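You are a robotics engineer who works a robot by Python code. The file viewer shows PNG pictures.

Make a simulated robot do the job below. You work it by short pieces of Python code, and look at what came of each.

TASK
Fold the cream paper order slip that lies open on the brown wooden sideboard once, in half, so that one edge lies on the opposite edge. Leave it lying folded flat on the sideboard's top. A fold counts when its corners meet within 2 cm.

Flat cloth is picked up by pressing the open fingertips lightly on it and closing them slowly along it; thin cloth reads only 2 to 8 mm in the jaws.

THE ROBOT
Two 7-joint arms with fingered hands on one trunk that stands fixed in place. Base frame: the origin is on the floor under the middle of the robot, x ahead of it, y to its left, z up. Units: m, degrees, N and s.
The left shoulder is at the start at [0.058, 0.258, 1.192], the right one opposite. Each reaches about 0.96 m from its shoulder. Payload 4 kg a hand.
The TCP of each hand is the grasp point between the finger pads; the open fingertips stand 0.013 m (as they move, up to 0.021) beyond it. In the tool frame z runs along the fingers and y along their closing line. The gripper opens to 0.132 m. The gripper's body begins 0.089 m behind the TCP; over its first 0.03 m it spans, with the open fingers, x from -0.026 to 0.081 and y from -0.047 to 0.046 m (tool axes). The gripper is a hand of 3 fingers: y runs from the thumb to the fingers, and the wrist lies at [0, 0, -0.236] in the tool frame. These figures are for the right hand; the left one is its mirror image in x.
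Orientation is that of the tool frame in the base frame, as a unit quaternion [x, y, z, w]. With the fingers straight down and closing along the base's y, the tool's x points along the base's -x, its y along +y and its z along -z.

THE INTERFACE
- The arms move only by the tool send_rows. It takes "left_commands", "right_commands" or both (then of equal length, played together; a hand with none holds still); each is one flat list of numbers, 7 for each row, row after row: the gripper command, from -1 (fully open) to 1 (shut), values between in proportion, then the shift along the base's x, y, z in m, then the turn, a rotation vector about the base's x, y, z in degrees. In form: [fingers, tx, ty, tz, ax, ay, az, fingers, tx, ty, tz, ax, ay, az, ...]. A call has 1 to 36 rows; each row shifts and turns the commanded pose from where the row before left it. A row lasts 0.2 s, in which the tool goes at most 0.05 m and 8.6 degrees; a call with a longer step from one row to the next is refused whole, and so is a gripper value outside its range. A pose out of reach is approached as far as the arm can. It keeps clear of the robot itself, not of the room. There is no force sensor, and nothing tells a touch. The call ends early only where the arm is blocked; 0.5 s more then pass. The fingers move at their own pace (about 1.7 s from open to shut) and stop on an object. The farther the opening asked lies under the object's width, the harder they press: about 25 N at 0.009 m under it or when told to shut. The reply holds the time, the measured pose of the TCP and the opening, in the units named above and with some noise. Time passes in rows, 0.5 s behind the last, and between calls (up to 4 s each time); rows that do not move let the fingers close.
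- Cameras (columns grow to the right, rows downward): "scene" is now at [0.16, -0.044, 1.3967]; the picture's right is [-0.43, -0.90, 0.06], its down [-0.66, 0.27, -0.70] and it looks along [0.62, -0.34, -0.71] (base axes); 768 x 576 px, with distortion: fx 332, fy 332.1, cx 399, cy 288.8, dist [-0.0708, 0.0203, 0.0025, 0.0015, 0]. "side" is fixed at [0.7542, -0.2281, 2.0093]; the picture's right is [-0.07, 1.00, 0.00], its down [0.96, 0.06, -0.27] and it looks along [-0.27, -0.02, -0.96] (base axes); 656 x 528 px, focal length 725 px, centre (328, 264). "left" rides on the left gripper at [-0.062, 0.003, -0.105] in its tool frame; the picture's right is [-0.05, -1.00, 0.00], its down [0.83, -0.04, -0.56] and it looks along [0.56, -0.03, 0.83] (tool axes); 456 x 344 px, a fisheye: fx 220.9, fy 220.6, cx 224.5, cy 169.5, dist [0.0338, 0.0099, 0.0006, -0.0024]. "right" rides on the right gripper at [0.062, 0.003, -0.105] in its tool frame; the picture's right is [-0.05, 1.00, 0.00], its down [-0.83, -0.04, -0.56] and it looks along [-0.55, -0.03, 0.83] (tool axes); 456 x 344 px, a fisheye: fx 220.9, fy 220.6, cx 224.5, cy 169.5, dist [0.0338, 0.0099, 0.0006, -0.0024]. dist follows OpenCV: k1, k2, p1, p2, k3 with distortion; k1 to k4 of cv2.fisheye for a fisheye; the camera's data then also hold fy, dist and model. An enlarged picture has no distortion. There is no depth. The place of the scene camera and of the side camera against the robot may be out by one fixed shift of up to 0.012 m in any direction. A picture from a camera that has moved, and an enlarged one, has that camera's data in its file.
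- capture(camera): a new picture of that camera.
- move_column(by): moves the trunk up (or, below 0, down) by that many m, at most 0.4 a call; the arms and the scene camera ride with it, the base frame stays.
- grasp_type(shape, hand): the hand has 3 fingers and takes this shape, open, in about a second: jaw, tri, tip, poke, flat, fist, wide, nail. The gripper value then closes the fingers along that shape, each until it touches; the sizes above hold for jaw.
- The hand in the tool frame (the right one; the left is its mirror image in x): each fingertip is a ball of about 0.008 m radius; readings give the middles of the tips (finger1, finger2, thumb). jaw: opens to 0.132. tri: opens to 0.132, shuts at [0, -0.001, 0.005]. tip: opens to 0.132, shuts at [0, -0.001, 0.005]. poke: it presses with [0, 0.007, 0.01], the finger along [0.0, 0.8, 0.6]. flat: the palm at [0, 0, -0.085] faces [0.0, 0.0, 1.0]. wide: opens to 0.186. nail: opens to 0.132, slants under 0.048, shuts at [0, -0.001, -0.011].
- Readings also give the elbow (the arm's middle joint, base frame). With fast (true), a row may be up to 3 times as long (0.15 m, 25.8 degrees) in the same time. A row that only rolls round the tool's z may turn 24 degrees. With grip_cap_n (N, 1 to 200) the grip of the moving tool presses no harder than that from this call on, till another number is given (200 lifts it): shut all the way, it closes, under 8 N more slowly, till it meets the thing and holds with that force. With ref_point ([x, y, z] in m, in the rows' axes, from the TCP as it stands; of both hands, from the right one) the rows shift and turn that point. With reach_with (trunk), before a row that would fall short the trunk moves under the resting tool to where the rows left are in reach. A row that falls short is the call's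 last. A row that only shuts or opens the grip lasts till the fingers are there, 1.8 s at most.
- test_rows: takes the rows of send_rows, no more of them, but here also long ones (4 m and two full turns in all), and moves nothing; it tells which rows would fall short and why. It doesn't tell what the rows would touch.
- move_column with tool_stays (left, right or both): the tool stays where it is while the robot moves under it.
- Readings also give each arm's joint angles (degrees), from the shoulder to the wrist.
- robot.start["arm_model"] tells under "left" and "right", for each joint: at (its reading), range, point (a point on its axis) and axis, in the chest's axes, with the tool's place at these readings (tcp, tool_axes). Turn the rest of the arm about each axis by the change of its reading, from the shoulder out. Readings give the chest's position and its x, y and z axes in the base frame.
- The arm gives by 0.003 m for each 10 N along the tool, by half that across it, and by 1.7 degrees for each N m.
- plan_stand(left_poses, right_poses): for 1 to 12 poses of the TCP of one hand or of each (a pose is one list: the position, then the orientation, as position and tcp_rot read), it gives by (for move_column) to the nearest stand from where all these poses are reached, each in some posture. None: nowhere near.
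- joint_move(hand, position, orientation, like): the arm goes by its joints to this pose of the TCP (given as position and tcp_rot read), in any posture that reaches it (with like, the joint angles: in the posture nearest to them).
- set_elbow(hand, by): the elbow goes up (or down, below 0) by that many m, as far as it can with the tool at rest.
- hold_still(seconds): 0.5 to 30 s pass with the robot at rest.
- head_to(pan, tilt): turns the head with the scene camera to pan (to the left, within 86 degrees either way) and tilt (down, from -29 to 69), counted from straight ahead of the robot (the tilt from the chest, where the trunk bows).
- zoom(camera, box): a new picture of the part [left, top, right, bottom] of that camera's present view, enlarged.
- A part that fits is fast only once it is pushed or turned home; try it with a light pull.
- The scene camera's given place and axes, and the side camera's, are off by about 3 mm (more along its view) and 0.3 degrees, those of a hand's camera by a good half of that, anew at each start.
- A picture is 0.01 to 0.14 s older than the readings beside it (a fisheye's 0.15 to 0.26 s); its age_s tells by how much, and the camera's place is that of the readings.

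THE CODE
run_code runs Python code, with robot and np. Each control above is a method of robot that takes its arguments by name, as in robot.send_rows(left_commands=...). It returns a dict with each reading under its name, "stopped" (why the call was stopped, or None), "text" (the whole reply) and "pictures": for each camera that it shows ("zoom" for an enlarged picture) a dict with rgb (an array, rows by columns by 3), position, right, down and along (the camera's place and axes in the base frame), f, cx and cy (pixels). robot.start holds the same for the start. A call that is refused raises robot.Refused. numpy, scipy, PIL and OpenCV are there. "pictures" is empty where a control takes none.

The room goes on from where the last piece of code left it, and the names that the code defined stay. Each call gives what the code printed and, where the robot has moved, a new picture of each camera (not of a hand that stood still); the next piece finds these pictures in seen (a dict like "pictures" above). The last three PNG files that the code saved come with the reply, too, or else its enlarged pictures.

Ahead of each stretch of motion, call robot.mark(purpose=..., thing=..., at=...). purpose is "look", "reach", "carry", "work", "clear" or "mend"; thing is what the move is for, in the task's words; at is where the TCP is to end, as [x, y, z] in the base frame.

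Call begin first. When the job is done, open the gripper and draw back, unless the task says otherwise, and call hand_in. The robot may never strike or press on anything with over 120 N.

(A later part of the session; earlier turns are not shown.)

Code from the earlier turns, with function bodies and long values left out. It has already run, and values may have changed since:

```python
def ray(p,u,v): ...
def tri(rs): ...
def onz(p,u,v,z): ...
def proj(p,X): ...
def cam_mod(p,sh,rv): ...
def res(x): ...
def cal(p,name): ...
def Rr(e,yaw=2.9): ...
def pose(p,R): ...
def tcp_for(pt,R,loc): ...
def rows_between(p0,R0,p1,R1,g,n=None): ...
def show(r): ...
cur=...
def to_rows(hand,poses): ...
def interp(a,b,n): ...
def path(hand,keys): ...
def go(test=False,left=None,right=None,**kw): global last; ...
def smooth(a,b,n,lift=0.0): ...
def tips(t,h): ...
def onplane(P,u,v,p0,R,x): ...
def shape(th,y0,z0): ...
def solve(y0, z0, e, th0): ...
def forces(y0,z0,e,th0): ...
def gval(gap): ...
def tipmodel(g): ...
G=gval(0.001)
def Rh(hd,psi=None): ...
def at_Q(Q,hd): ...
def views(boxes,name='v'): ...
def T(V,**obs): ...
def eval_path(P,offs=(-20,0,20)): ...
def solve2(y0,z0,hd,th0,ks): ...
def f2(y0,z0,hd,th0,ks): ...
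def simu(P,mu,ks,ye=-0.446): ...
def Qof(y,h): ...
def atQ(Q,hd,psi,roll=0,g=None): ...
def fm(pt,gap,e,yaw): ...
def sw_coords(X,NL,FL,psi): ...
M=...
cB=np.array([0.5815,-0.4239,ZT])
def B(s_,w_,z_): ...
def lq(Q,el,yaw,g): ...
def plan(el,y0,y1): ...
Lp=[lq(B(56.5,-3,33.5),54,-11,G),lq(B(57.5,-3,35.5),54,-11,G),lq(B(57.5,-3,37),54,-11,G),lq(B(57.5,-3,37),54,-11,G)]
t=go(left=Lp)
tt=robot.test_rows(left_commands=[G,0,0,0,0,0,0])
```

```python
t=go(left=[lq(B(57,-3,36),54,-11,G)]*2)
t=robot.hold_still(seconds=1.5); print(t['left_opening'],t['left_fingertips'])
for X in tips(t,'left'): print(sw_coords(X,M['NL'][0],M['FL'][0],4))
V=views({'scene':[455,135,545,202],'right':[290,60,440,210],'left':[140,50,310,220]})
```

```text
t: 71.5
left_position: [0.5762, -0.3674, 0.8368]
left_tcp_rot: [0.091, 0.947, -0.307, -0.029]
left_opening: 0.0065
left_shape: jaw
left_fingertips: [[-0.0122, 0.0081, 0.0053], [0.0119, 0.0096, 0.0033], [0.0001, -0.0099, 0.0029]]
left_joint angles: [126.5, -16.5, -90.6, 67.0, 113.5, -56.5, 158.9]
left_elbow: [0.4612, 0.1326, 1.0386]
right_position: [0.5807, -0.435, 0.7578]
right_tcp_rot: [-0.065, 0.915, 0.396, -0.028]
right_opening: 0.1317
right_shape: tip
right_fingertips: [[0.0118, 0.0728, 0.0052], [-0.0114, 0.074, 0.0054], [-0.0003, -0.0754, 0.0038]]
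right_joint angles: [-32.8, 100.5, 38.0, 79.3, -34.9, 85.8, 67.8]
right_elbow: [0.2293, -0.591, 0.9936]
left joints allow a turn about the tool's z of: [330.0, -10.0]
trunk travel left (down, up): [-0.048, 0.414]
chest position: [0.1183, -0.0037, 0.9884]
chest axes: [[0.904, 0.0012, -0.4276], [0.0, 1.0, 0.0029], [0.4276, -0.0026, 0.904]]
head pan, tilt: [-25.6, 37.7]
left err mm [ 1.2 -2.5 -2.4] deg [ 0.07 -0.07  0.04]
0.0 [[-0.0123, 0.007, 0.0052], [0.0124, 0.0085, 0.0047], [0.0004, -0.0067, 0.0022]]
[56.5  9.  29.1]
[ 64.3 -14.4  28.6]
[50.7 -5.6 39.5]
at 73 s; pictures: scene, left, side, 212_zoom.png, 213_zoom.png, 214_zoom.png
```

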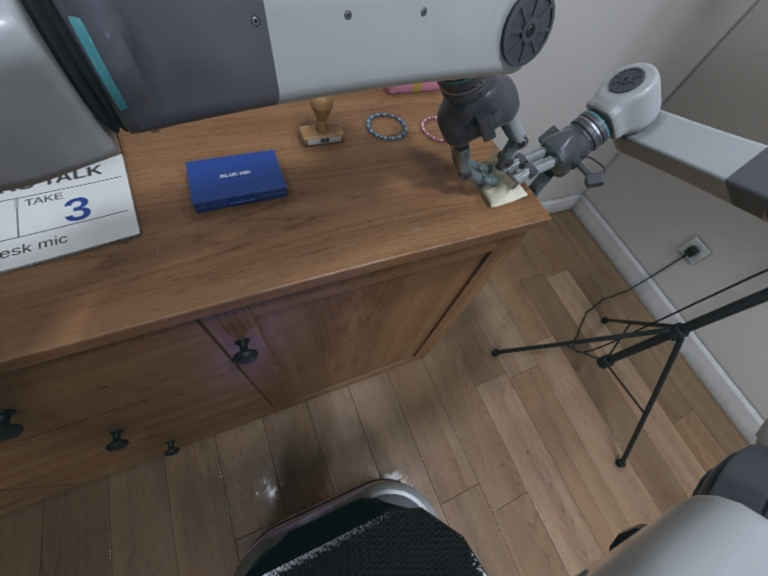

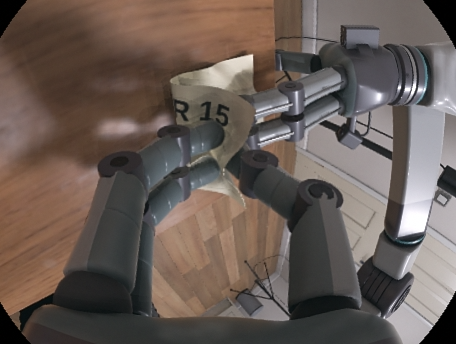

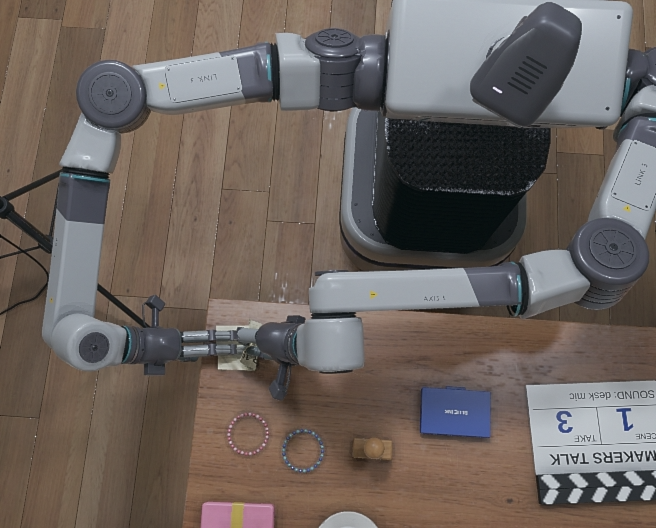

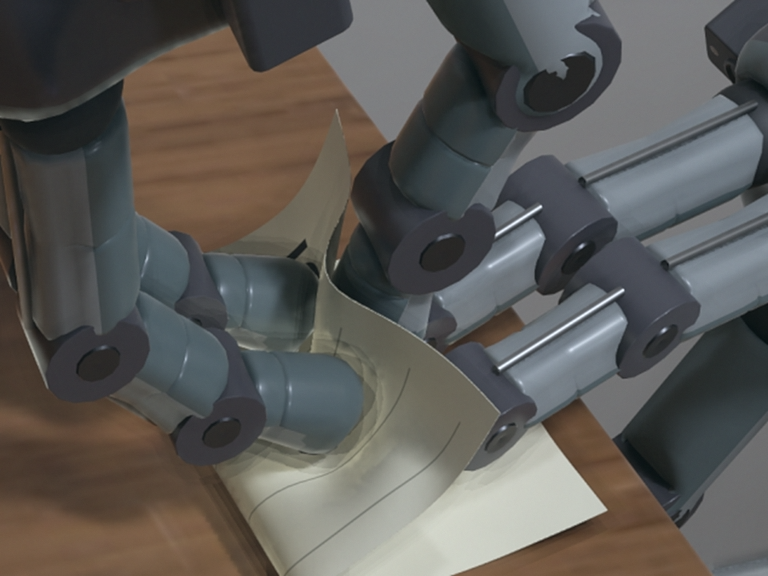

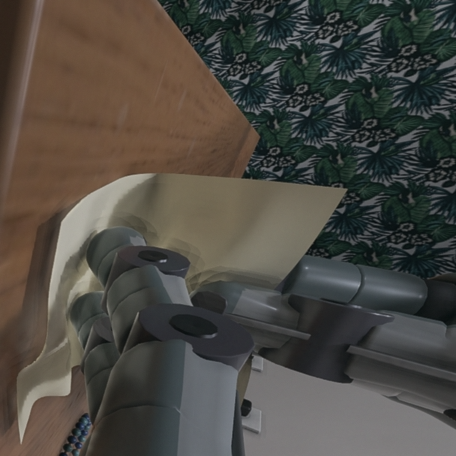

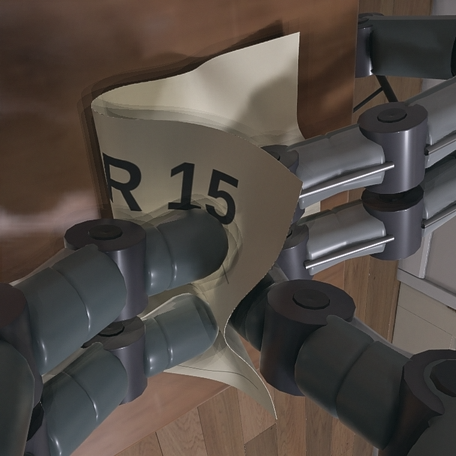

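```python
M3=dict(NL=T(V,scene=(607,511),right=(64,227)),FL=T(V,left=(300,32),right=(21,444)),NR=T(V,scene=(500,411),right=(346,189),left=(275,420)),FR=T(V,scene=(337,109),left=(302,181)),crest=T(V,scene=(322,290),left=(226,330)))
for k,v in M3.items(): print(k,v,sw_coords(v[0],M['NL'][0],M['FL'][0],4))
print('near apex ray',[sw_coords(onz(V['right'],150,173,z),M['NL'][0],M['FL'][0],4) for z in (.803,.806,.81)])
print('far apex ray',[sw_coords(onz(V['left'],92,108,z),M['NL'][0],M['FL'][0],4) for z in (.803,.806,.81)])
```

```text
NL (array([ 0.5469, -0.4319,  0.8054]), [0.0006, 0.0006]) [ -5.6 -35.1   5.4]
FL (array([ 0.6171, -0.4192,  0.806 ]), [0.0013, 0.0013]) [ 2.2 35.8  6. ]
NR (array([ 0.5377, -0.3698,  0.8498]), [0.0021, 0.0015, 0.0015]) [ 57.  -39.9  49.8]
FR (array([ 0.6045, -0.3755,  0.8553]), [0.0015, 0.0015]) [46.6 26.3 55.3]
crest (array([ 0.5732, -0.3587,  0.847 ]), [0.0002, 0.0002]) [65.6 -3.7 47. ]
near apex ray [array([ 81.9, -35.5,   3. ]), array([ 64.2, -37.7,   6. ]), array([ 40.7, -40.7,  10. ])]
far apex ray [array([63.8, 35.3,  3. ]), array([64.9, 36.2,  6. ]), array([66.3, 37.5, 10. ])]
at 73 s; pictures: none, as the robot has not moved
```

```python
pull=[lq(B(s_,w_,z_),54,yw,G) for s_,w_,z_,yw in [(56,-2.5,37.5,-10),(54,-1,41,-8),(51.5,.5,44.5,-6),(49,2,48,-4),(46.5,3,51,-2),(45,3.5,53.5,0)]]
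tt=go(test=True,left=pull)
if 'every row' in tt['text']:
    robot.mark(purpose='work',thing='cream paper order slip',at=[float(v) for v in pull[-1][0]])
    t=go(left=pull)
    for X in tips(t,'left'): print(sw_coords(X,M['NL'][0],M['FL'][0],4))
    for X in tips(t,'right')[:2]: print(sw_coords(X,M['NL'][0],M['FL'][0],4))
    V=views({'scene':[455,125,565,207],'right':[280,50,450,220],'left':[130,40,320,230]})
```

```text
every row is in reach
left fingertips at the last pose, as now bent (base frame): [[0.594, -0.375, 0.847], [0.57, -0.374, 0.848], [0.582, -0.386, 0.856]]
t: 76.2
left_position: [0.5816, -0.3773, 0.8554]
left_tcp_rot: [0.002, 0.951, -0.31, -0.001]
left_opening: 0.0
left_shape: jaw
left_fingertips: [[-0.0123, 0.007, 0.0052], [0.0125, 0.0064, 0.0048], [-0.0003, -0.0063, 0.003]]
left_joint angles: [101.4, -22.7, -63.9, 68.9, 69.2, -77.3, 173.6]
left_elbow: [0.4423, 0.1004, 0.9178]
right_position: [0.5806, -0.4352, 0.7579]
right_tcp_rot: [-0.065, 0.915, 0.397, -0.028]
right_opening: 0.1317
right_shape: tip
right_fingertips: [[0.0118, 0.0728, 0.0052], [-0.0114, 0.074, 0.0054], [-0.0003, -0.0754, 0.0038]]
right_joint angles: [-33.3, 100.8, 37.8, 79.1, -34.6, 85.5, 67.4]
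right_elbow: [0.2344, -0.586, 0.9999]
left joints allow a turn about the tool's z of: [340.0, 0.0]
trunk travel left (down, up): [-0.048, 0.414]
chest position: [0.117, -0.0023, 0.9909]
chest axes: [[0.9054, 0.0013, -0.4245], [0.0, 1.0, 0.0031], [0.4245, -0.0028, 0.9054]]
head pan, tilt: [-25.6, 37.7]
left err mm [-0.3 -0.9 -1.3] deg [-0.11  0.04 -0.25]
[48.1 15.8 47.1]
[49.7 -9.  47.8]
[39.6  3.1 56.7]
[ 41.3 -17.3   7.5]
[43.9  5.7  8.3]
at 76 s; pictures: scene, left, side, 218_zoom.png, 219_zoom.png, 220_zoom.png
```

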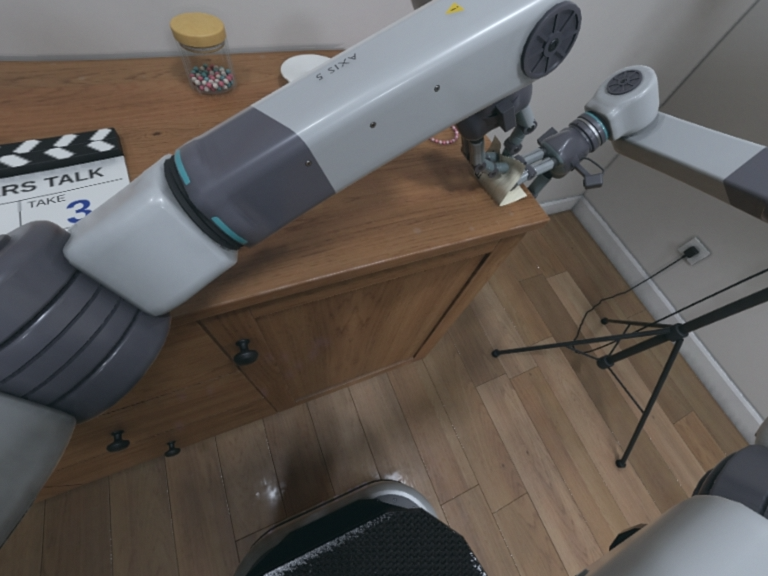

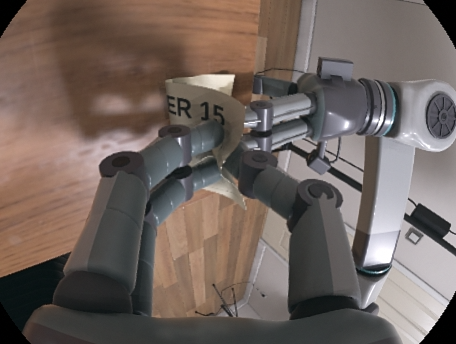

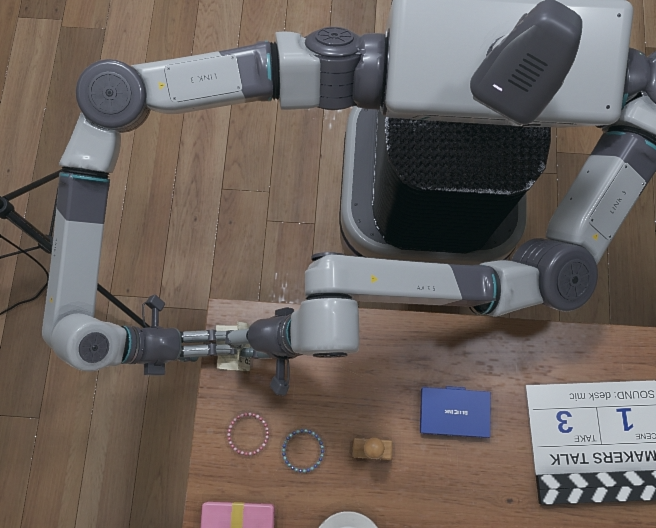

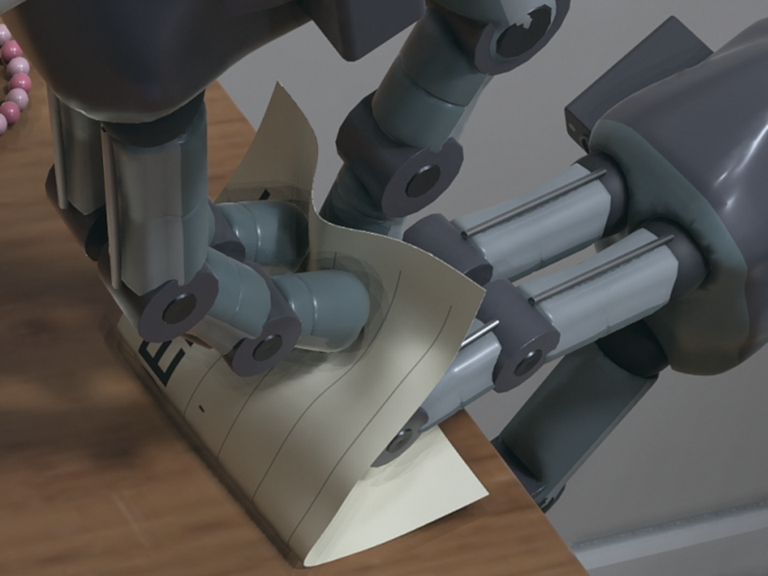

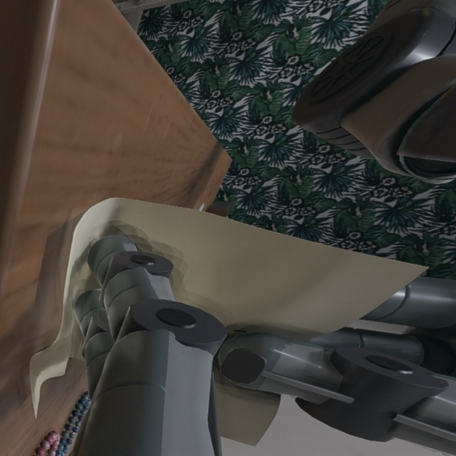

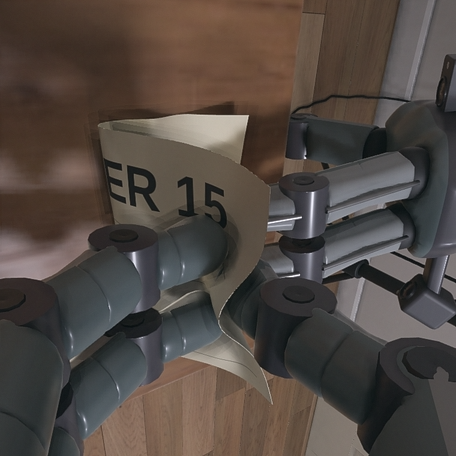

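```python
def SW(X): return sw_coords(X,M['NL'][0],M['FL'][0],4)
M4=dict(NL=T(V,scene=(490,494),right=(74,235)),FL=T(V,left=(249,115),right=(36,419)),NR=T(V,scene=(485,290),right=(428,268),left=(272,404)),FR=T(V,scene=(277,81),left=(270,186),right=(255,446)),an=T(V,scene=(306,567),right=(110,199)),af=T(V,scene=(117,325),left=(99,127)))
for k,v in M4.items(): print(k,v,SW(v[0]))
V2=views({'side':[205,305,285,369]})
```

```text
NL (array([ 0.5467, -0.4321,  0.8067]), [0.0003, 0.0003]) [ -5.8 -35.3   6.7]
FL (array([ 0.6169, -0.4207,  0.8078]), [0.0006, 0.0006]) [ 0.7 35.5  7.8]
NR (array([ 0.5481, -0.3867,  0.8711]), [0.0015, 0.0007, 0.0012]) [ 39.4 -30.7  71.1]
FR (array([ 0.6157, -0.378 ,  0.8695]), [0.0013, 0.0012, 0.0006]) [43.4 37.3 69.5]
an (array([ 0.5422, -0.3791,  0.8002]), [0.0, 0.0]) [ 47.4 -36.1   0.2]
af (array([ 0.6162, -0.366 ,  0.8067]), [0.0004, 0.0004]) [55.3 38.7  6.7]
at 76 s; pictures: 222_zoom.png
```

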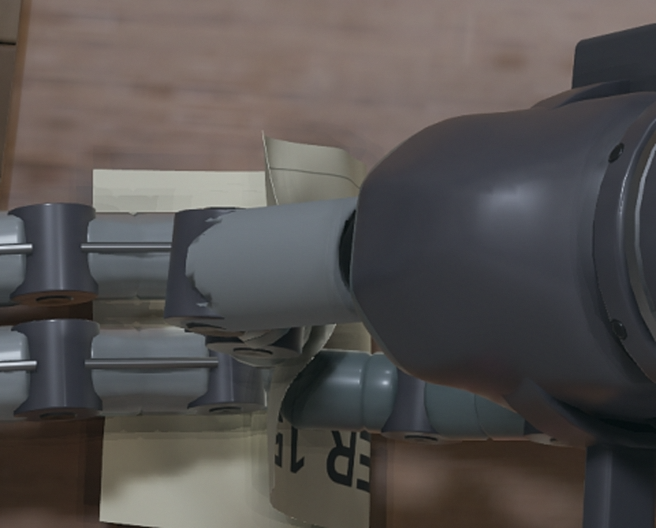

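```python
cB0=cB.copy()
Lp=[lq(B(s_,w_,z_),54,yw,G) for s_,w_,z_,yw in [(46,3.5,53,0),(49,3.5,52.5,-1),(58,3,52,-2),(72,2.5,52,-3),(86,2.5,52,-3),(96,2.5,52,-3),(100,2.5,52,-3),(100,2.5,52,-3),(100,2.5,52,-3),(100,2.5,52,-3)]]
r0=cur['right'][0]+cur['right'][1].apply([0,.074,.005]);print(SW(r0))
Rp_=[fm(B(s_,w_,z_),.132,e_,yw) for s_,w_,z_,e_,yw in [(43,-6,10,44,8),(41,-6,16,45,8),(43,-5,21,46,7),(49,-4,24,47,6),(56,-3,24,48,5),(62,-2,22,49,5),(65,-1,17,50,5),(66,-1,11,50,5),(66,-1,7,50,5),(66,-1,5,50,5)]]
tt=go(test=True,left=Lp,right=Rp_)
if 'every row' in tt['text']:
    robot.mark(purpose='carry',thing='cream paper order slip',at=[float(v) for v in Lp[-1][0]])
    t=go(left=Lp,right=Rp_)
    for X in tips(t,'left'): print(SW(X))
    for X in tips(t,'right')[:2]: print(SW(X))
    V=views({'scene':[425,125,545,215],'right':[270,40,450,220],'left':[130,40,320,230]})
```

```text
[44.6 -6.6  4.5]
every row is in reach
left fingertips at the last pose, as now bent (base frame): [[0.59, -0.321, 0.846], [0.566, -0.32, 0.847], [0.577, -0.329, 0.855]]
right fingertips at the last pose, as now bent (base frame): [[0.565, -0.358, 0.805], [0.589, -0.356, 0.805], [0.587, -0.471, 0.71]]
t: 79.4
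left_position: [0.5764, -0.3227, 0.8538]
left_tcp_rot: [0.026, 0.951, -0.307, -0.007]
left_opening: 0.0
left_shape: jaw
left_fingertips: [[-0.0125, 0.0055, 0.0048], [0.0125, 0.0064, 0.0048], [-0.0003, -0.0063, 0.003]]
left_joint angles: [96.6, -14.7, -61.3, 81.9, 68.9, -82.9, 173.1]
left_elbow: [0.4552, 0.1438, 0.888]
right_position: [0.5801, -0.4165, 0.7615]
right_tcp_rot: [-0.043, 0.938, 0.343, -0.019]
right_opening: 0.1313
right_shape: tip
right_fingertips: [[0.0121, 0.0747, 0.0053], [-0.0117, 0.0744, 0.005], [-0.0003, -0.0754, 0.0038]]
right_joint angles: [-27.6, 98.7, 37.6, 85.6, -43.0, 81.6, 77.3]
right_elbow: [0.2204, -0.5908, 1.0008]
left joints allow a turn about the tool's z of: [340.0, 0.0]
right joints allow a turn about the tool's z of: [140.0, -250.0]
trunk travel left (down, up): [-0.048, 0.414]
chest position: [0.1173, -0.002, 0.9908]
chest axes: [[0.9052, 0.0012, -0.4249], [0.0, 1.0, 0.0028], [0.4249, -0.0026, 0.9052]]
head pan, tilt: [-25.6, 37.7]
left err mm [-0.7 -1.1 -1.4] deg [ 0.21 -0.16 -0.08]
right err mm [-1.   1.3  0.2] deg [0.16 0.37 0.38]
[101.4  14.6  46.7]
[105.2 -10.1  46.1]
[94.4  1.4 55.1]
[ 67.6 -14.2   5.7]
[67.8  9.6  5.6]
at 79 s; pictures: scene, right, left, side, 225_zoom.png, 226_zoom.png, 227_zoom.png
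```

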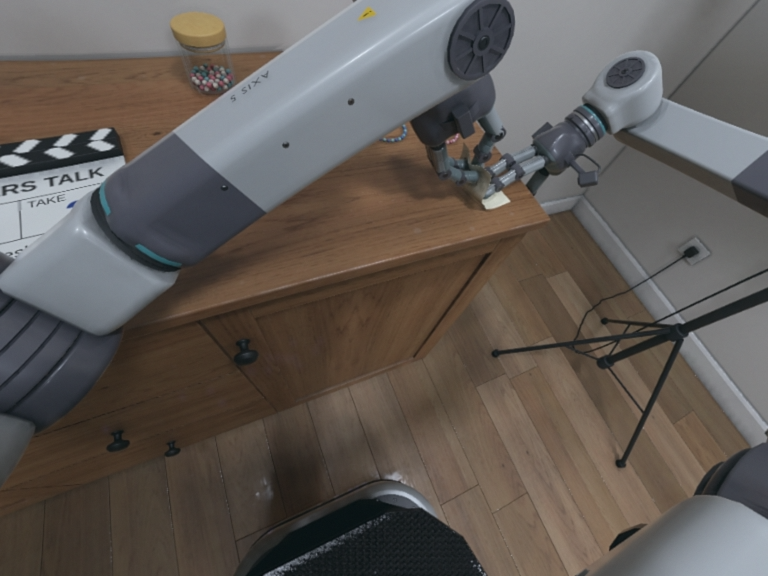

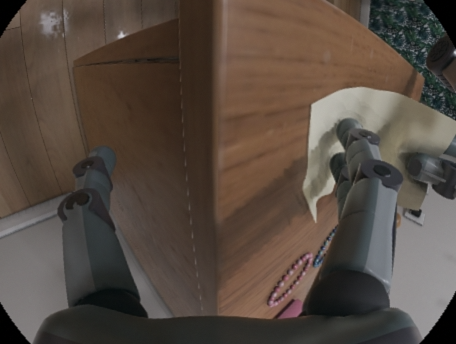

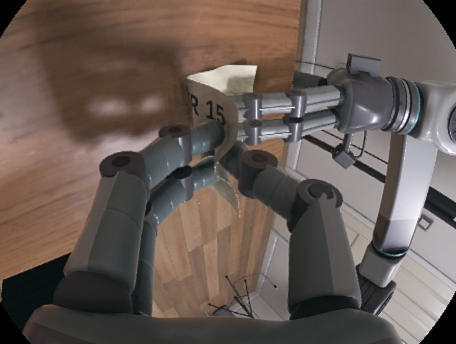

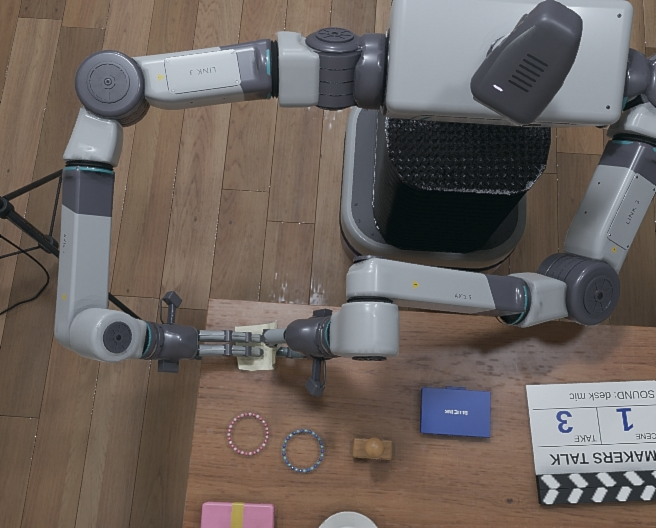

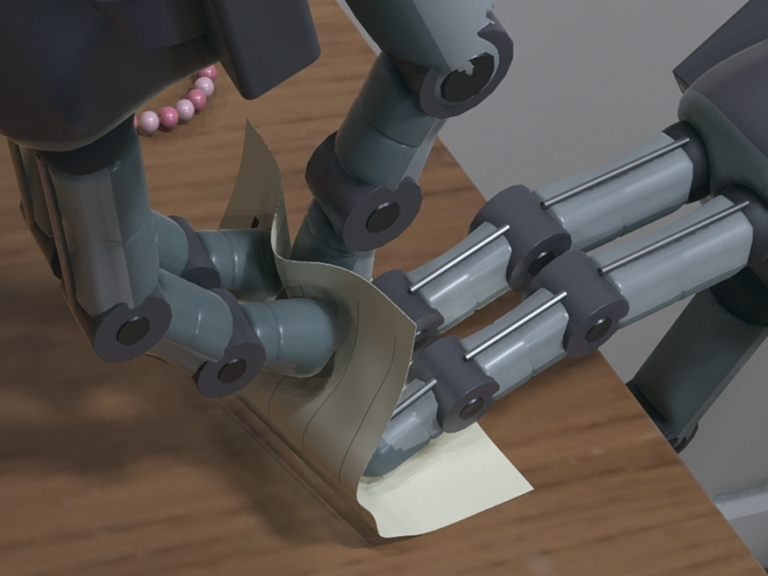

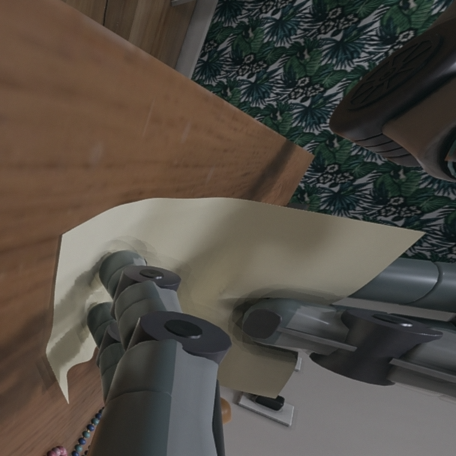

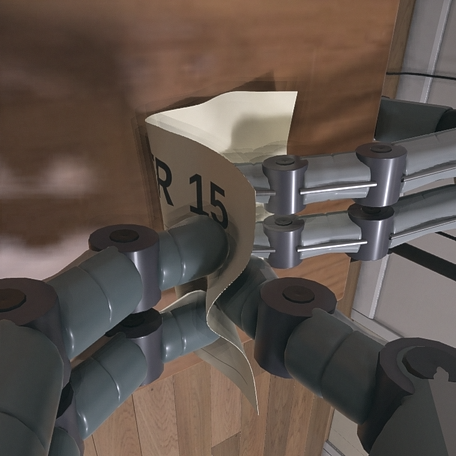

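```python
M5=dict(NL=T(V,scene=(534,489),right=(62,235)),FL=T(V,left=(297,92),right=(69,405)),NR=T(V,scene=(416,324),right=(424,232),left=(258,416)),FR=T(V,scene=(247,119),left=(254,189),right=(279,396)),kn=T(V,scene=(381,535),right=(118,203)),old=T(V,scene=(358,495),right=(200,197)))
for k,v in M5.items(): print(k,v,SW(v[0]))
print('far apex ray',[SW(onz(V['left'],146,120,z)) for z in (.806,.812,.818,.824)])
V2=views({'side':[222,310,302,374]})
```

```text
NL (array([ 0.5458, -0.4013,  0.8009]), [0.0001, 0.0001]) [ 25.  -34.    0.9]
FL (array([ 0.6163, -0.3841,  0.812 ]), [0.0011, 0.0011]) [37.2 37.5 12. ]
NR (array([ 0.5421, -0.3239,  0.8706]), [0.0018, 0.0014, 0.0013]) [102.5 -32.3  70.6]
FR (array([ 0.6095, -0.3205,  0.8685]), [0.0016, 0.0012, 0.0004]) [101.1  35.1  68.5]
kn (array([ 0.5422, -0.3543,  0.7976]), [0.002, 0.002]) [ 72.1 -34.4  -2.4]
old (array([ 0.5393, -0.3353,  0.8187]), [0.0023, 0.0023]) [ 91.3 -35.9  18.7]
far apex ray [array([94.7, 36.8,  6. ]), array([97.6, 38.4, 12. ]), array([100.5,  40. ,  18. ]), array([103.3,  41.5,  24. ])]
at 79 s; pictures: 229_zoom.png
```

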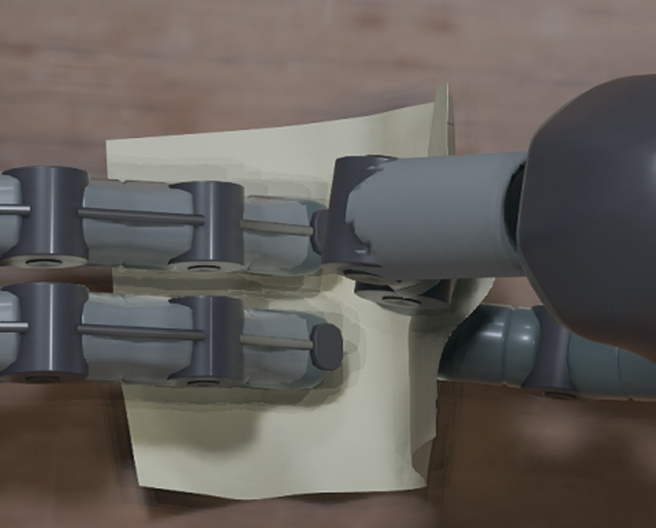

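```python
Rp_=[fm(B(s_,w_,z_),.132,e_,yw) for s_,w_,z_,e_,yw in [(65,-1,12,50,5),(61,0,19,49,6),(52,1,23,48,7),(43,2.5,22,47,7),(39,3,16,46,7),(38.5,3.5,10,46,7),(38.5,3.5,6.5,46,7),(38.5,3.5,4.5,46,7)]]
Lp=[lq(B(100,2.5,52),54,yw,G) for yw in (-4,-5,-6,-7,-8)]
tt=go(test=True,left=Lp,right=Rp_)
if 'every row' in tt['text']:
    robot.mark(purpose='work',thing='cream paper order slip',at=[float(v) for v in Rp_[-1][0]])
    t=go(left=Lp,right=Rp_)
    if t['left_elbow'][2]<0.96:
        t=robot.set_elbow(hand='left',by=0.12); print(t['text'])
    for X in tips(t,'left'): print(SW(X))
    for X in tips(t,'right')[:2]: print(SW(X))
    V=views({'scene':[425,125,545,215],'right':[270,40,450,220],'left':[130,40,320,230]})
```

```text
every row is in reach
left fingertips at the last pose, as now bent (base frame): [[0.59, -0.323, 0.846], [0.566, -0.319, 0.847], [0.576, -0.329, 0.855]]
right fingertips at the last pose, as now bent (base frame): [[0.571, -0.385, 0.805], [0.595, -0.382, 0.805], [0.596, -0.491, 0.702]]
t: 81.4
left_position: [0.5767, -0.3229, 0.8533]
left_tcp_rot: [0.066, 0.949, -0.309, -0.021]
left_opening: 0.0
left_shape: jaw
left_fingertips: [[-0.0125, 0.0055, 0.0048], [0.0125, 0.0064, 0.0048], [-0.0003, -0.0063, 0.003]]
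left_joint angles: [97.3, -15.4, -59.9, 79.6, 72.0, -83.8, 166.9]
left_elbow: [0.4589, 0.1436, 0.8925]
right_position: [0.5908, -0.4422, 0.7582]
right_tcp_rot: [-0.056, 0.925, 0.375, -0.027]
right_opening: 0.1315
right_shape: tip
right_fingertips: [[0.0116, 0.0756, 0.0048], [-0.0128, 0.0755, 0.0044], [-0.0003, -0.0754, 0.0038]]
right_joint angles: [-30.7, 101.8, 36.4, 78.2, -36.0, 85.1, 69.0]
right_elbow: [0.2345, -0.586, 1.0037]
left joints allow a turn about the tool's z of: [340.0, -10.0]
right joints allow a turn about the tool's z of: [140.0, -240.0]
trunk travel left (down, up): [-0.048, 0.414]
chest position: [0.1189, -0.0034, 0.9881]
chest axes: [[0.9033, 0.0013, -0.4291], [0.0, 1.0, 0.003], [0.4291, -0.0027, 0.9032]]
head pan, tilt: [-25.6, 37.7]
left err mm [-0.6 -1.3 -1.9] deg [-0.07 -0.04  0.06]
right err mm [ 1.6 -0.7  1.5] deg [0.11 0.47 0.11]
t: 82.8
left_position: [0.5771, -0.3225, 0.8532]
left_tcp_rot: [0.065, 0.949, -0.309, -0.021]
left_opening: 0.0
left_shape: jaw
left_fingertips: [[-0.0125, 0.0055, 0.0048], [0.0125, 0.0064, 0.0048], [-0.0003, -0.0063, 0.003]]
left_joint angles: [120.2, -7.3, -83.6, 79.5, 101.2, -61.0, 168.0]
left_elbow: [0.4782, 0.1844, 1.0122]
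right_position: [0.5909, -0.4423, 0.7584]
right_tcp_rot: [-0.058, 0.924, 0.377, -0.025]
right_opening: 0.1314
right_shape: tip
right_fingertips: [[0.0114, 0.0749, 0.0033], [-0.0118, 0.0755, 0.0051], [-0.0003, -0.0754, 0.0038]]
right_joint angles: [-35.3, 101.8, 40.6, 77.4, -36.3, 85.3, 68.7]
right_elbow: [0.2366, -0.5847, 1.0022]
trunk travel left (down, up): [-0.048, 0.414]
chest position: [0.1163, -0.0022, 0.9923]
chest axes: [[0.9061, 0.0012, -0.4231], [-0.0001, 1.0, 0.0026], [0.4231, -0.0023, 0.9061]]
head pan, tilt: [-25.6, 37.7]
[100.4  15.2  46.1]
[106.3  -9.1  45.5]
[94.6  1.6 54.5]
[36.  -6.3  8.5]
[39.  16.7  7.6]
at 83 s; pictures: scene, right, left, side, 233_zoom.png, 234_zoom.png, 235_zoom.png
```

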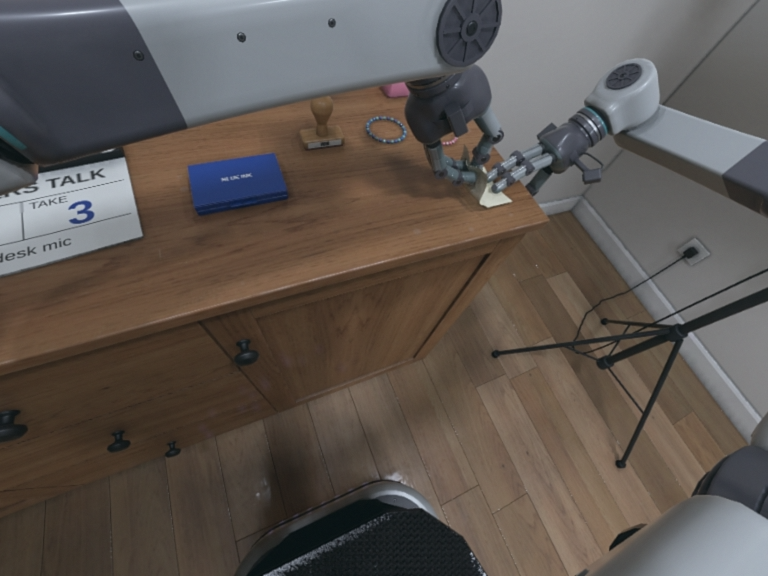

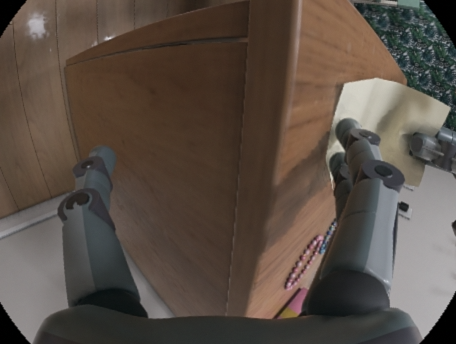

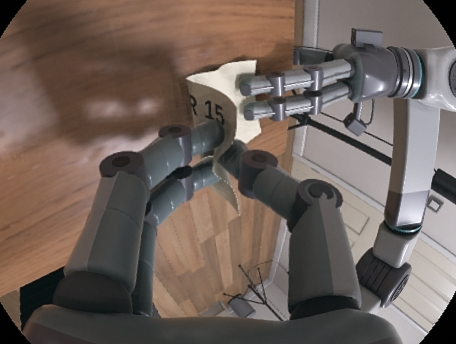

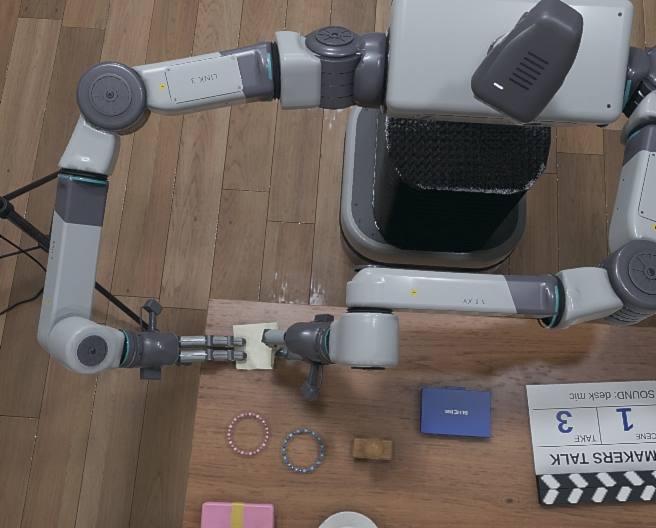

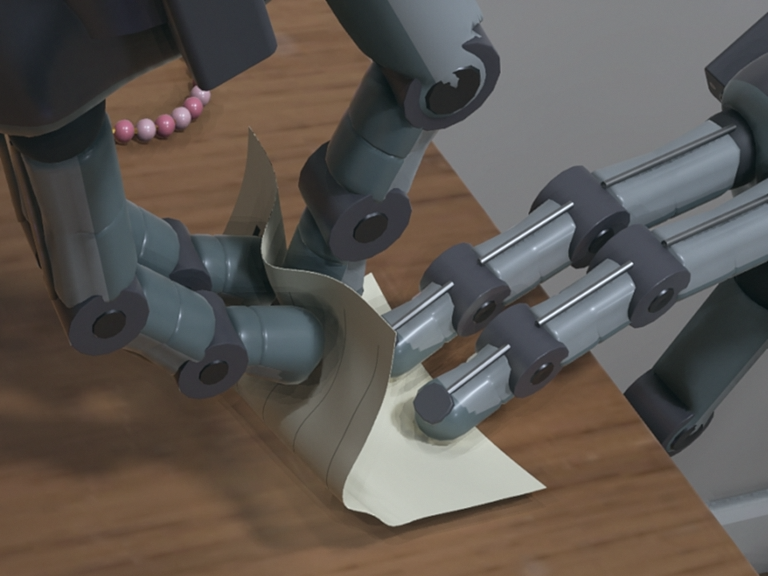

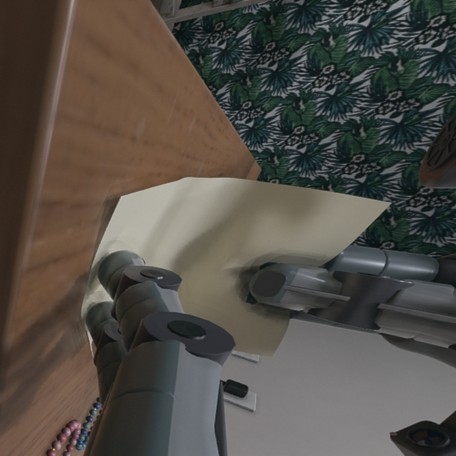

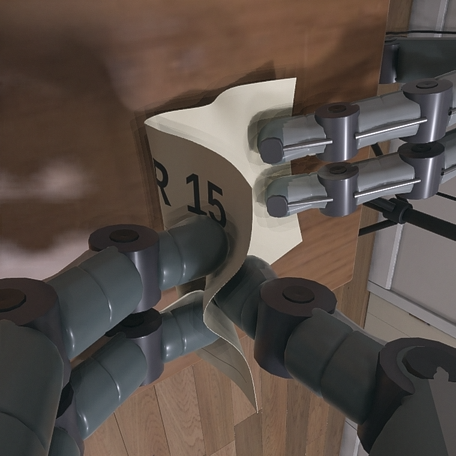

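```python
M6=dict(NL=T(V,scene=(546,487),right=(120,196),left=(302,242)),FL=T(V,left=(296,78),scene=(370,272)),NR=T(V,scene=(394,330),right=(391,203),left=(257,414)),FR=T(V,scene=(250,127),left=(252,187),right=(272,357)),kn=T(V,scene=(392,526),right=(187,177)),old=T(V,scene=(343,504),right=(255,182)))
for k,v in M6.items(): print(k,v,SW(v[0]))
print('far apex ray',[SW(onz(V['left'],144,123,z)) for z in (.806,.812,.818)])
```

```text
NL (array([ 0.5433, -0.4016,  0.8036]), [0.0021, 0.0015, 0.002]) [ 24.9 -36.6   3.6]
FL (array([ 0.6148, -0.3855,  0.8131]), [0.0014, 0.0014]) [35.9 35.9 13.1]
NR (array([ 0.5429, -0.3197,  0.8703]), [0.0023, 0.0017, 0.0014]) [106.6 -31.2  70.3]
FR (array([ 0.6105, -0.3231,  0.8668]), [0.0021, 0.0016, 0.001]) [98.5 36.  66.8]
kn (array([ 0.538 , -0.349 ,  0.8105]), [0.0006, 0.0006]) [ 77.7 -38.2  10.5]
old (array([ 0.5366, -0.3244,  0.8294]), [0.002, 0.002]) [102.3 -37.9  29.4]
far apex ray [array([93.7, 35.8,  6. ]), array([96.4, 37.7, 12. ]), array([99.1, 39.5, 18. ])]
at 83 s; pictures: none, as the robot has not moved
```

```python
Lp=[lq(B(s_+1.2,w_,z_+1.9),54,yw,G) for s_,w_,z_,yw in [(95,2.7,52,-8),(85,3,53.5,-7.5),(73,3,52,-7),(62,3,47,-6.5),(54,3,40.5,-6),(50,3,35.5,-6),(48.5,3,33,-6)]]
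Rp_=[fm(B(38.5,3.5,4.5),.132,46,yw) for yw in (6.5,5.5,4.5,3.5,2.5,2,2)]
tt=go(test=True,left=Lp,right=Rp_)
if 'every row' in tt['text']:
    robot.mark(purpose='work',thing='cream paper order slip',at=[float(v) for v in Lp[-1][0]])
    t=go(left=Lp,right=Rp_)
    for X in tips(t,'left'): print(SW(X))
    for X in tips(t,'right')[:2]: print(SW(X))
    V=views({'scene':[430,135,540,217],'right':[290,50,440,200],'left':[120,40,310,230]})
```

```text
every row is in reach
left fingertips at the last pose, as now bent (base frame): [[0.593, -0.372, 0.829], [0.57, -0.369, 0.83], [0.581, -0.38, 0.838]]
right fingertips at the last pose, as now bent (base frame): [[0.571, -0.384, 0.805], [0.595, -0.383, 0.805], [0.587, -0.492, 0.702]]
t: 84.7
left_position: [0.581, -0.3732, 0.8364]
left_tcp_rot: [0.048, 0.951, -0.306, -0.016]
left_opening: 0.0
left_shape: jaw
left_fingertips: [[-0.0116, 0.007, 0.0051], [0.0125, 0.0064, 0.0048], [-0.0003, -0.0063, 0.003]]
left_joint angles: [119.7, -17.0, -85.1, 67.7, 100.1, -59.7, 167.5]
left_elbow: [0.4605, 0.1289, 1.0091]
right_position: [0.5857, -0.4417, 0.7591]
right_tcp_rot: [-0.017, 0.924, 0.381, -0.006]
right_opening: 0.1317
right_shape: tip
right_fingertips: [[0.012, 0.0735, 0.0049], [-0.0124, 0.0737, 0.0053], [-0.0003, -0.0754, 0.0038]]
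right_joint angles: [-33.2, 97.6, 40.7, 80.8, -38.2, 82.4, 73.5]
right_elbow: [0.2144, -0.5937, 0.9898]
left joints allow a turn about the tool's z of: [330.0, 0.0]
right joints allow a turn about the tool's z of: [100.0, -240.0]
trunk travel left (down, up): [-0.048, 0.414]
chest position: [0.1158, -0.0025, 0.9922]
chest axes: [[0.9062, 0.0011, -0.4228], [0.0001, 1.0, 0.0029], [0.4228, -0.0027, 0.9062]]
head pan, tilt: [-25.6, 37.7]
left err mm [-0.3 -1.4 -1.7] deg [0.33 0.03 0.2 ]
right err mm [1.4 0.2 2.4] deg [ 0.82 -0.08  0.06]
[51.3 14.9 28.2]
[55.1 -8.9 28.8]
[43.7  2.2 37.6]
[37.9 -7.3  7.4]
[37.5 17.1  7.3]
at 85 s; pictures: scene, right, left, side, 239_zoom.png, 240_zoom.png, 241_zoom.png
```

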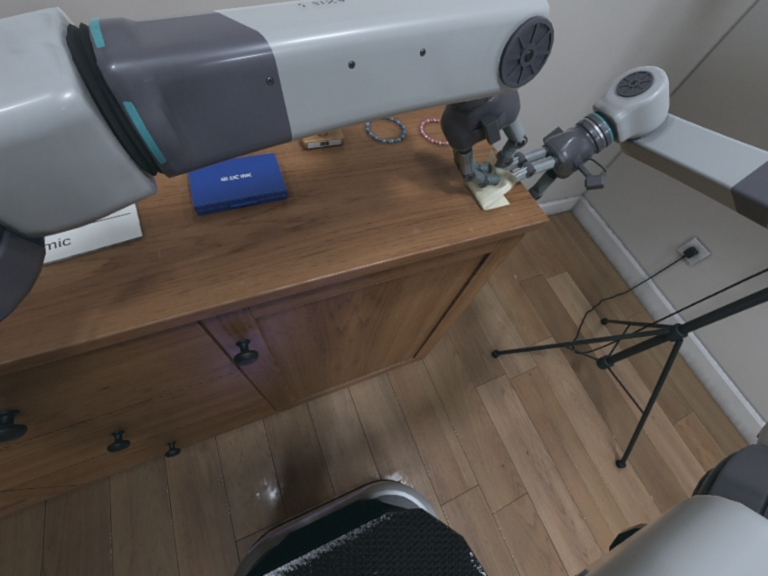

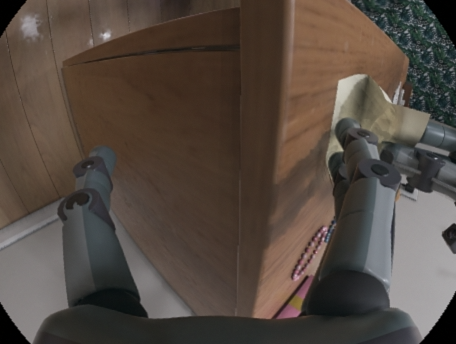

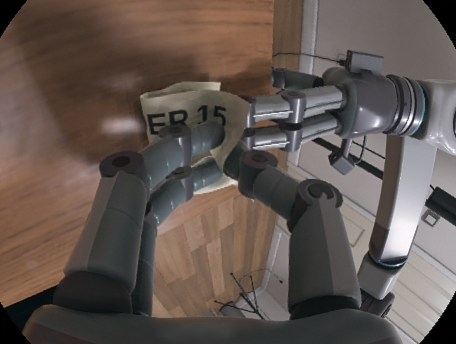

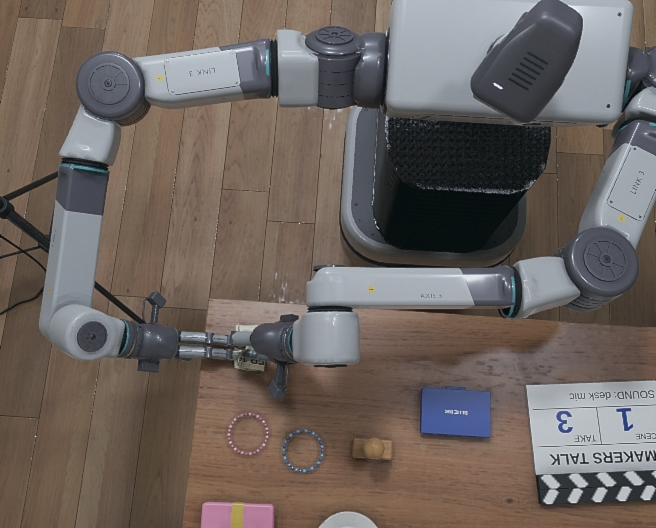

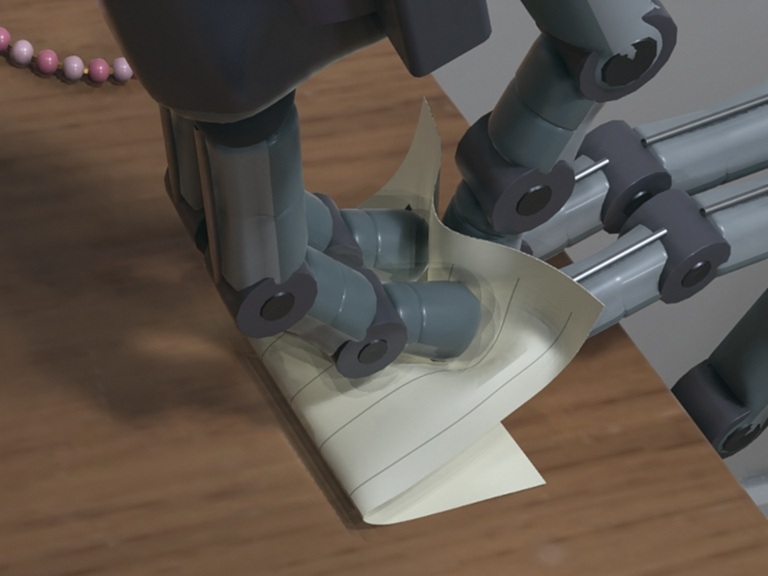

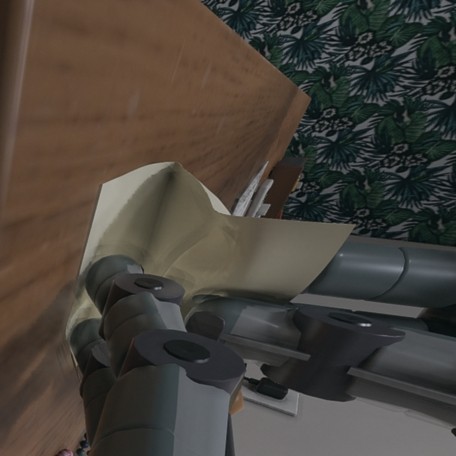

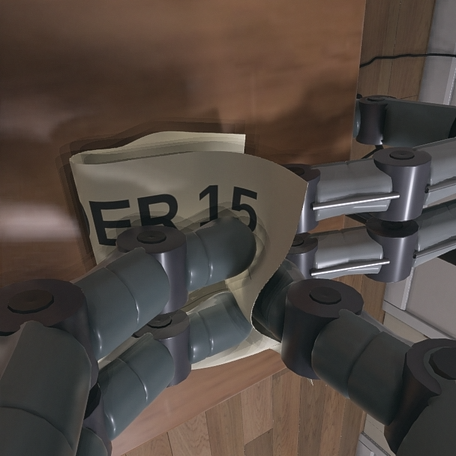

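```python
M7=dict(NL=T(V,scene=(546,483),right=(101,185)),NR=T(V,scene=(604,304),right=(354,225),left=(313,385)),FR=T(V,scene=(426,97),left=(307,182)),an=T(V,scene=(365,521),right=(175,162)))
for k,v in M7.items(): print(k,v,SW(v[0]))
print('far apex ray',[SW(onz(V['left'],71,157,z)) for z in (.803,.806,.81)])
print('FL ray',[SW(onz(V['left'],245,135,z)) for z in (.803,.808,.813)])
V2=views({'side':[215,315,285,371]})
```

```text
NL (array([ 0.5423, -0.3997,  0.8006]), [0.0004, 0.0004]) [ 26.8 -37.4   0.6]
NR (array([ 0.5475, -0.3869,  0.8499]), [0.002, 0.0007, 0.0015]) [ 39.2 -31.3  49.9]
FR (array([ 0.6131, -0.381 ,  0.8503]), [0.0019, 0.0019]) [40.5 34.5 50.3]
an (array([ 0.5402, -0.3453,  0.8054]), [0.0002, 0.0002]) [ 81.2 -35.7   5.4]
far apex ray [array([77.9, 39.4,  3. ]), array([78.5, 40.3,  6. ]), array([79.4, 41.4, 10. ])]
FL ray [array([26.5, 31.7,  3. ]), array([29.8, 33.5,  8. ]), array([33.1, 35.3, 13. ])]
at 85 s; pictures: 243_zoom.png
```

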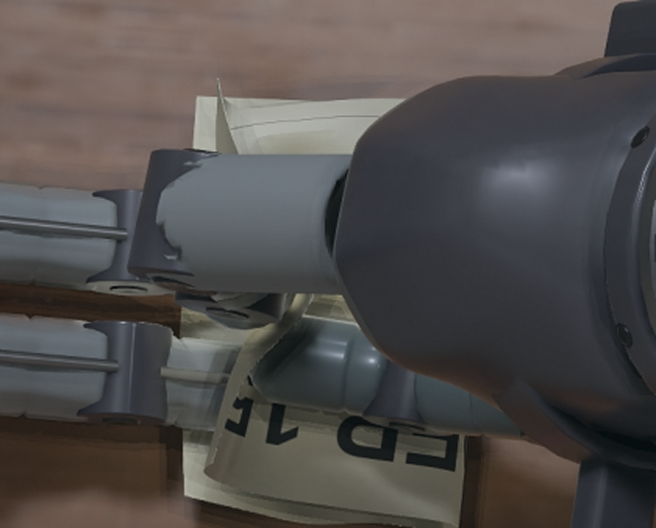

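```python
Lp=[lq(B(s_+1.2,w_,z_+1.9),54,-6,G) for s_,w_,z_ in [(51.5,2.5,34.5),(57,2,36.5),(63,1.5,37),(67,1.5,35.5),(67,1.5,33)]]
tt=go(test=True,left=Lp)
if 'every row' in tt['text']:
    robot.mark(purpose='work',thing='cream paper order slip',at=[float(v) for v in Lp[-1][0]])
    t=go(left=Lp)
    for X in tips(t,'left'): print(SW(X))
    V=views({'scene':[430,135,540,217],'left':[120,40,310,230],'side':[215,315,295,379]})
```

```text
every row is in reach
left fingertips at the last pose, as now bent (base frame): [[0.591, -0.353, 0.829], [0.567, -0.351, 0.83], [0.578, -0.361, 0.838]]
t: 86.1
left_position: [0.5787, -0.3547, 0.837]
left_tcp_rot: [0.049, 0.95, -0.307, -0.015]
left_opening: 0.0
left_shape: jaw
left_fingertips: [[-0.0124, 0.0062, 0.0051], [0.0125, 0.0064, 0.0048], [-0.0003, -0.0063, 0.003]]
left_joint angles: [119.6, -13.1, -85.3, 73.3, 99.3, -59.3, 169.4]
left_elbow: [0.4682, 0.1498, 1.0057]
right_position: [0.5859, -0.4414, 0.7593]
right_tcp_rot: [-0.017, 0.924, 0.381, -0.006]
right_opening: 0.1313
right_shape: tip
right_fingertips: [[0.012, 0.0735, 0.0049], [-0.0124, 0.0737, 0.0053], [-0.0003, -0.0754, 0.0038]]
right_joint angles: [-33.2, 97.6, 40.7, 80.8, -38.2, 82.4, 73.5]
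right_elbow: [0.2144, -0.5937, 0.9898]
left joints allow a turn about the tool's z of: [340.0, 0.0]
trunk travel left (down, up): [-0.048, 0.414]
chest position: [0.1159, -0.0024, 0.9922]
chest axes: [[0.9062, 0.0012, -0.4228], [0.0, 1.0, 0.0028], [0.4228, -0.0025, 0.9062]]
head pan, tilt: [-25.6, 37.7]
left err mm [ 0.2 -1.3 -1.1] deg [ 0.18 -0.11  0.12]
[69.1 14.6 29.3]
[73.7 -9.9 29.3]
[62.4  1.1 38.3]
at 86 s; pictures: scene, left, side, 246_zoom.png, 247_zoom.png, 248_zoom.png
```

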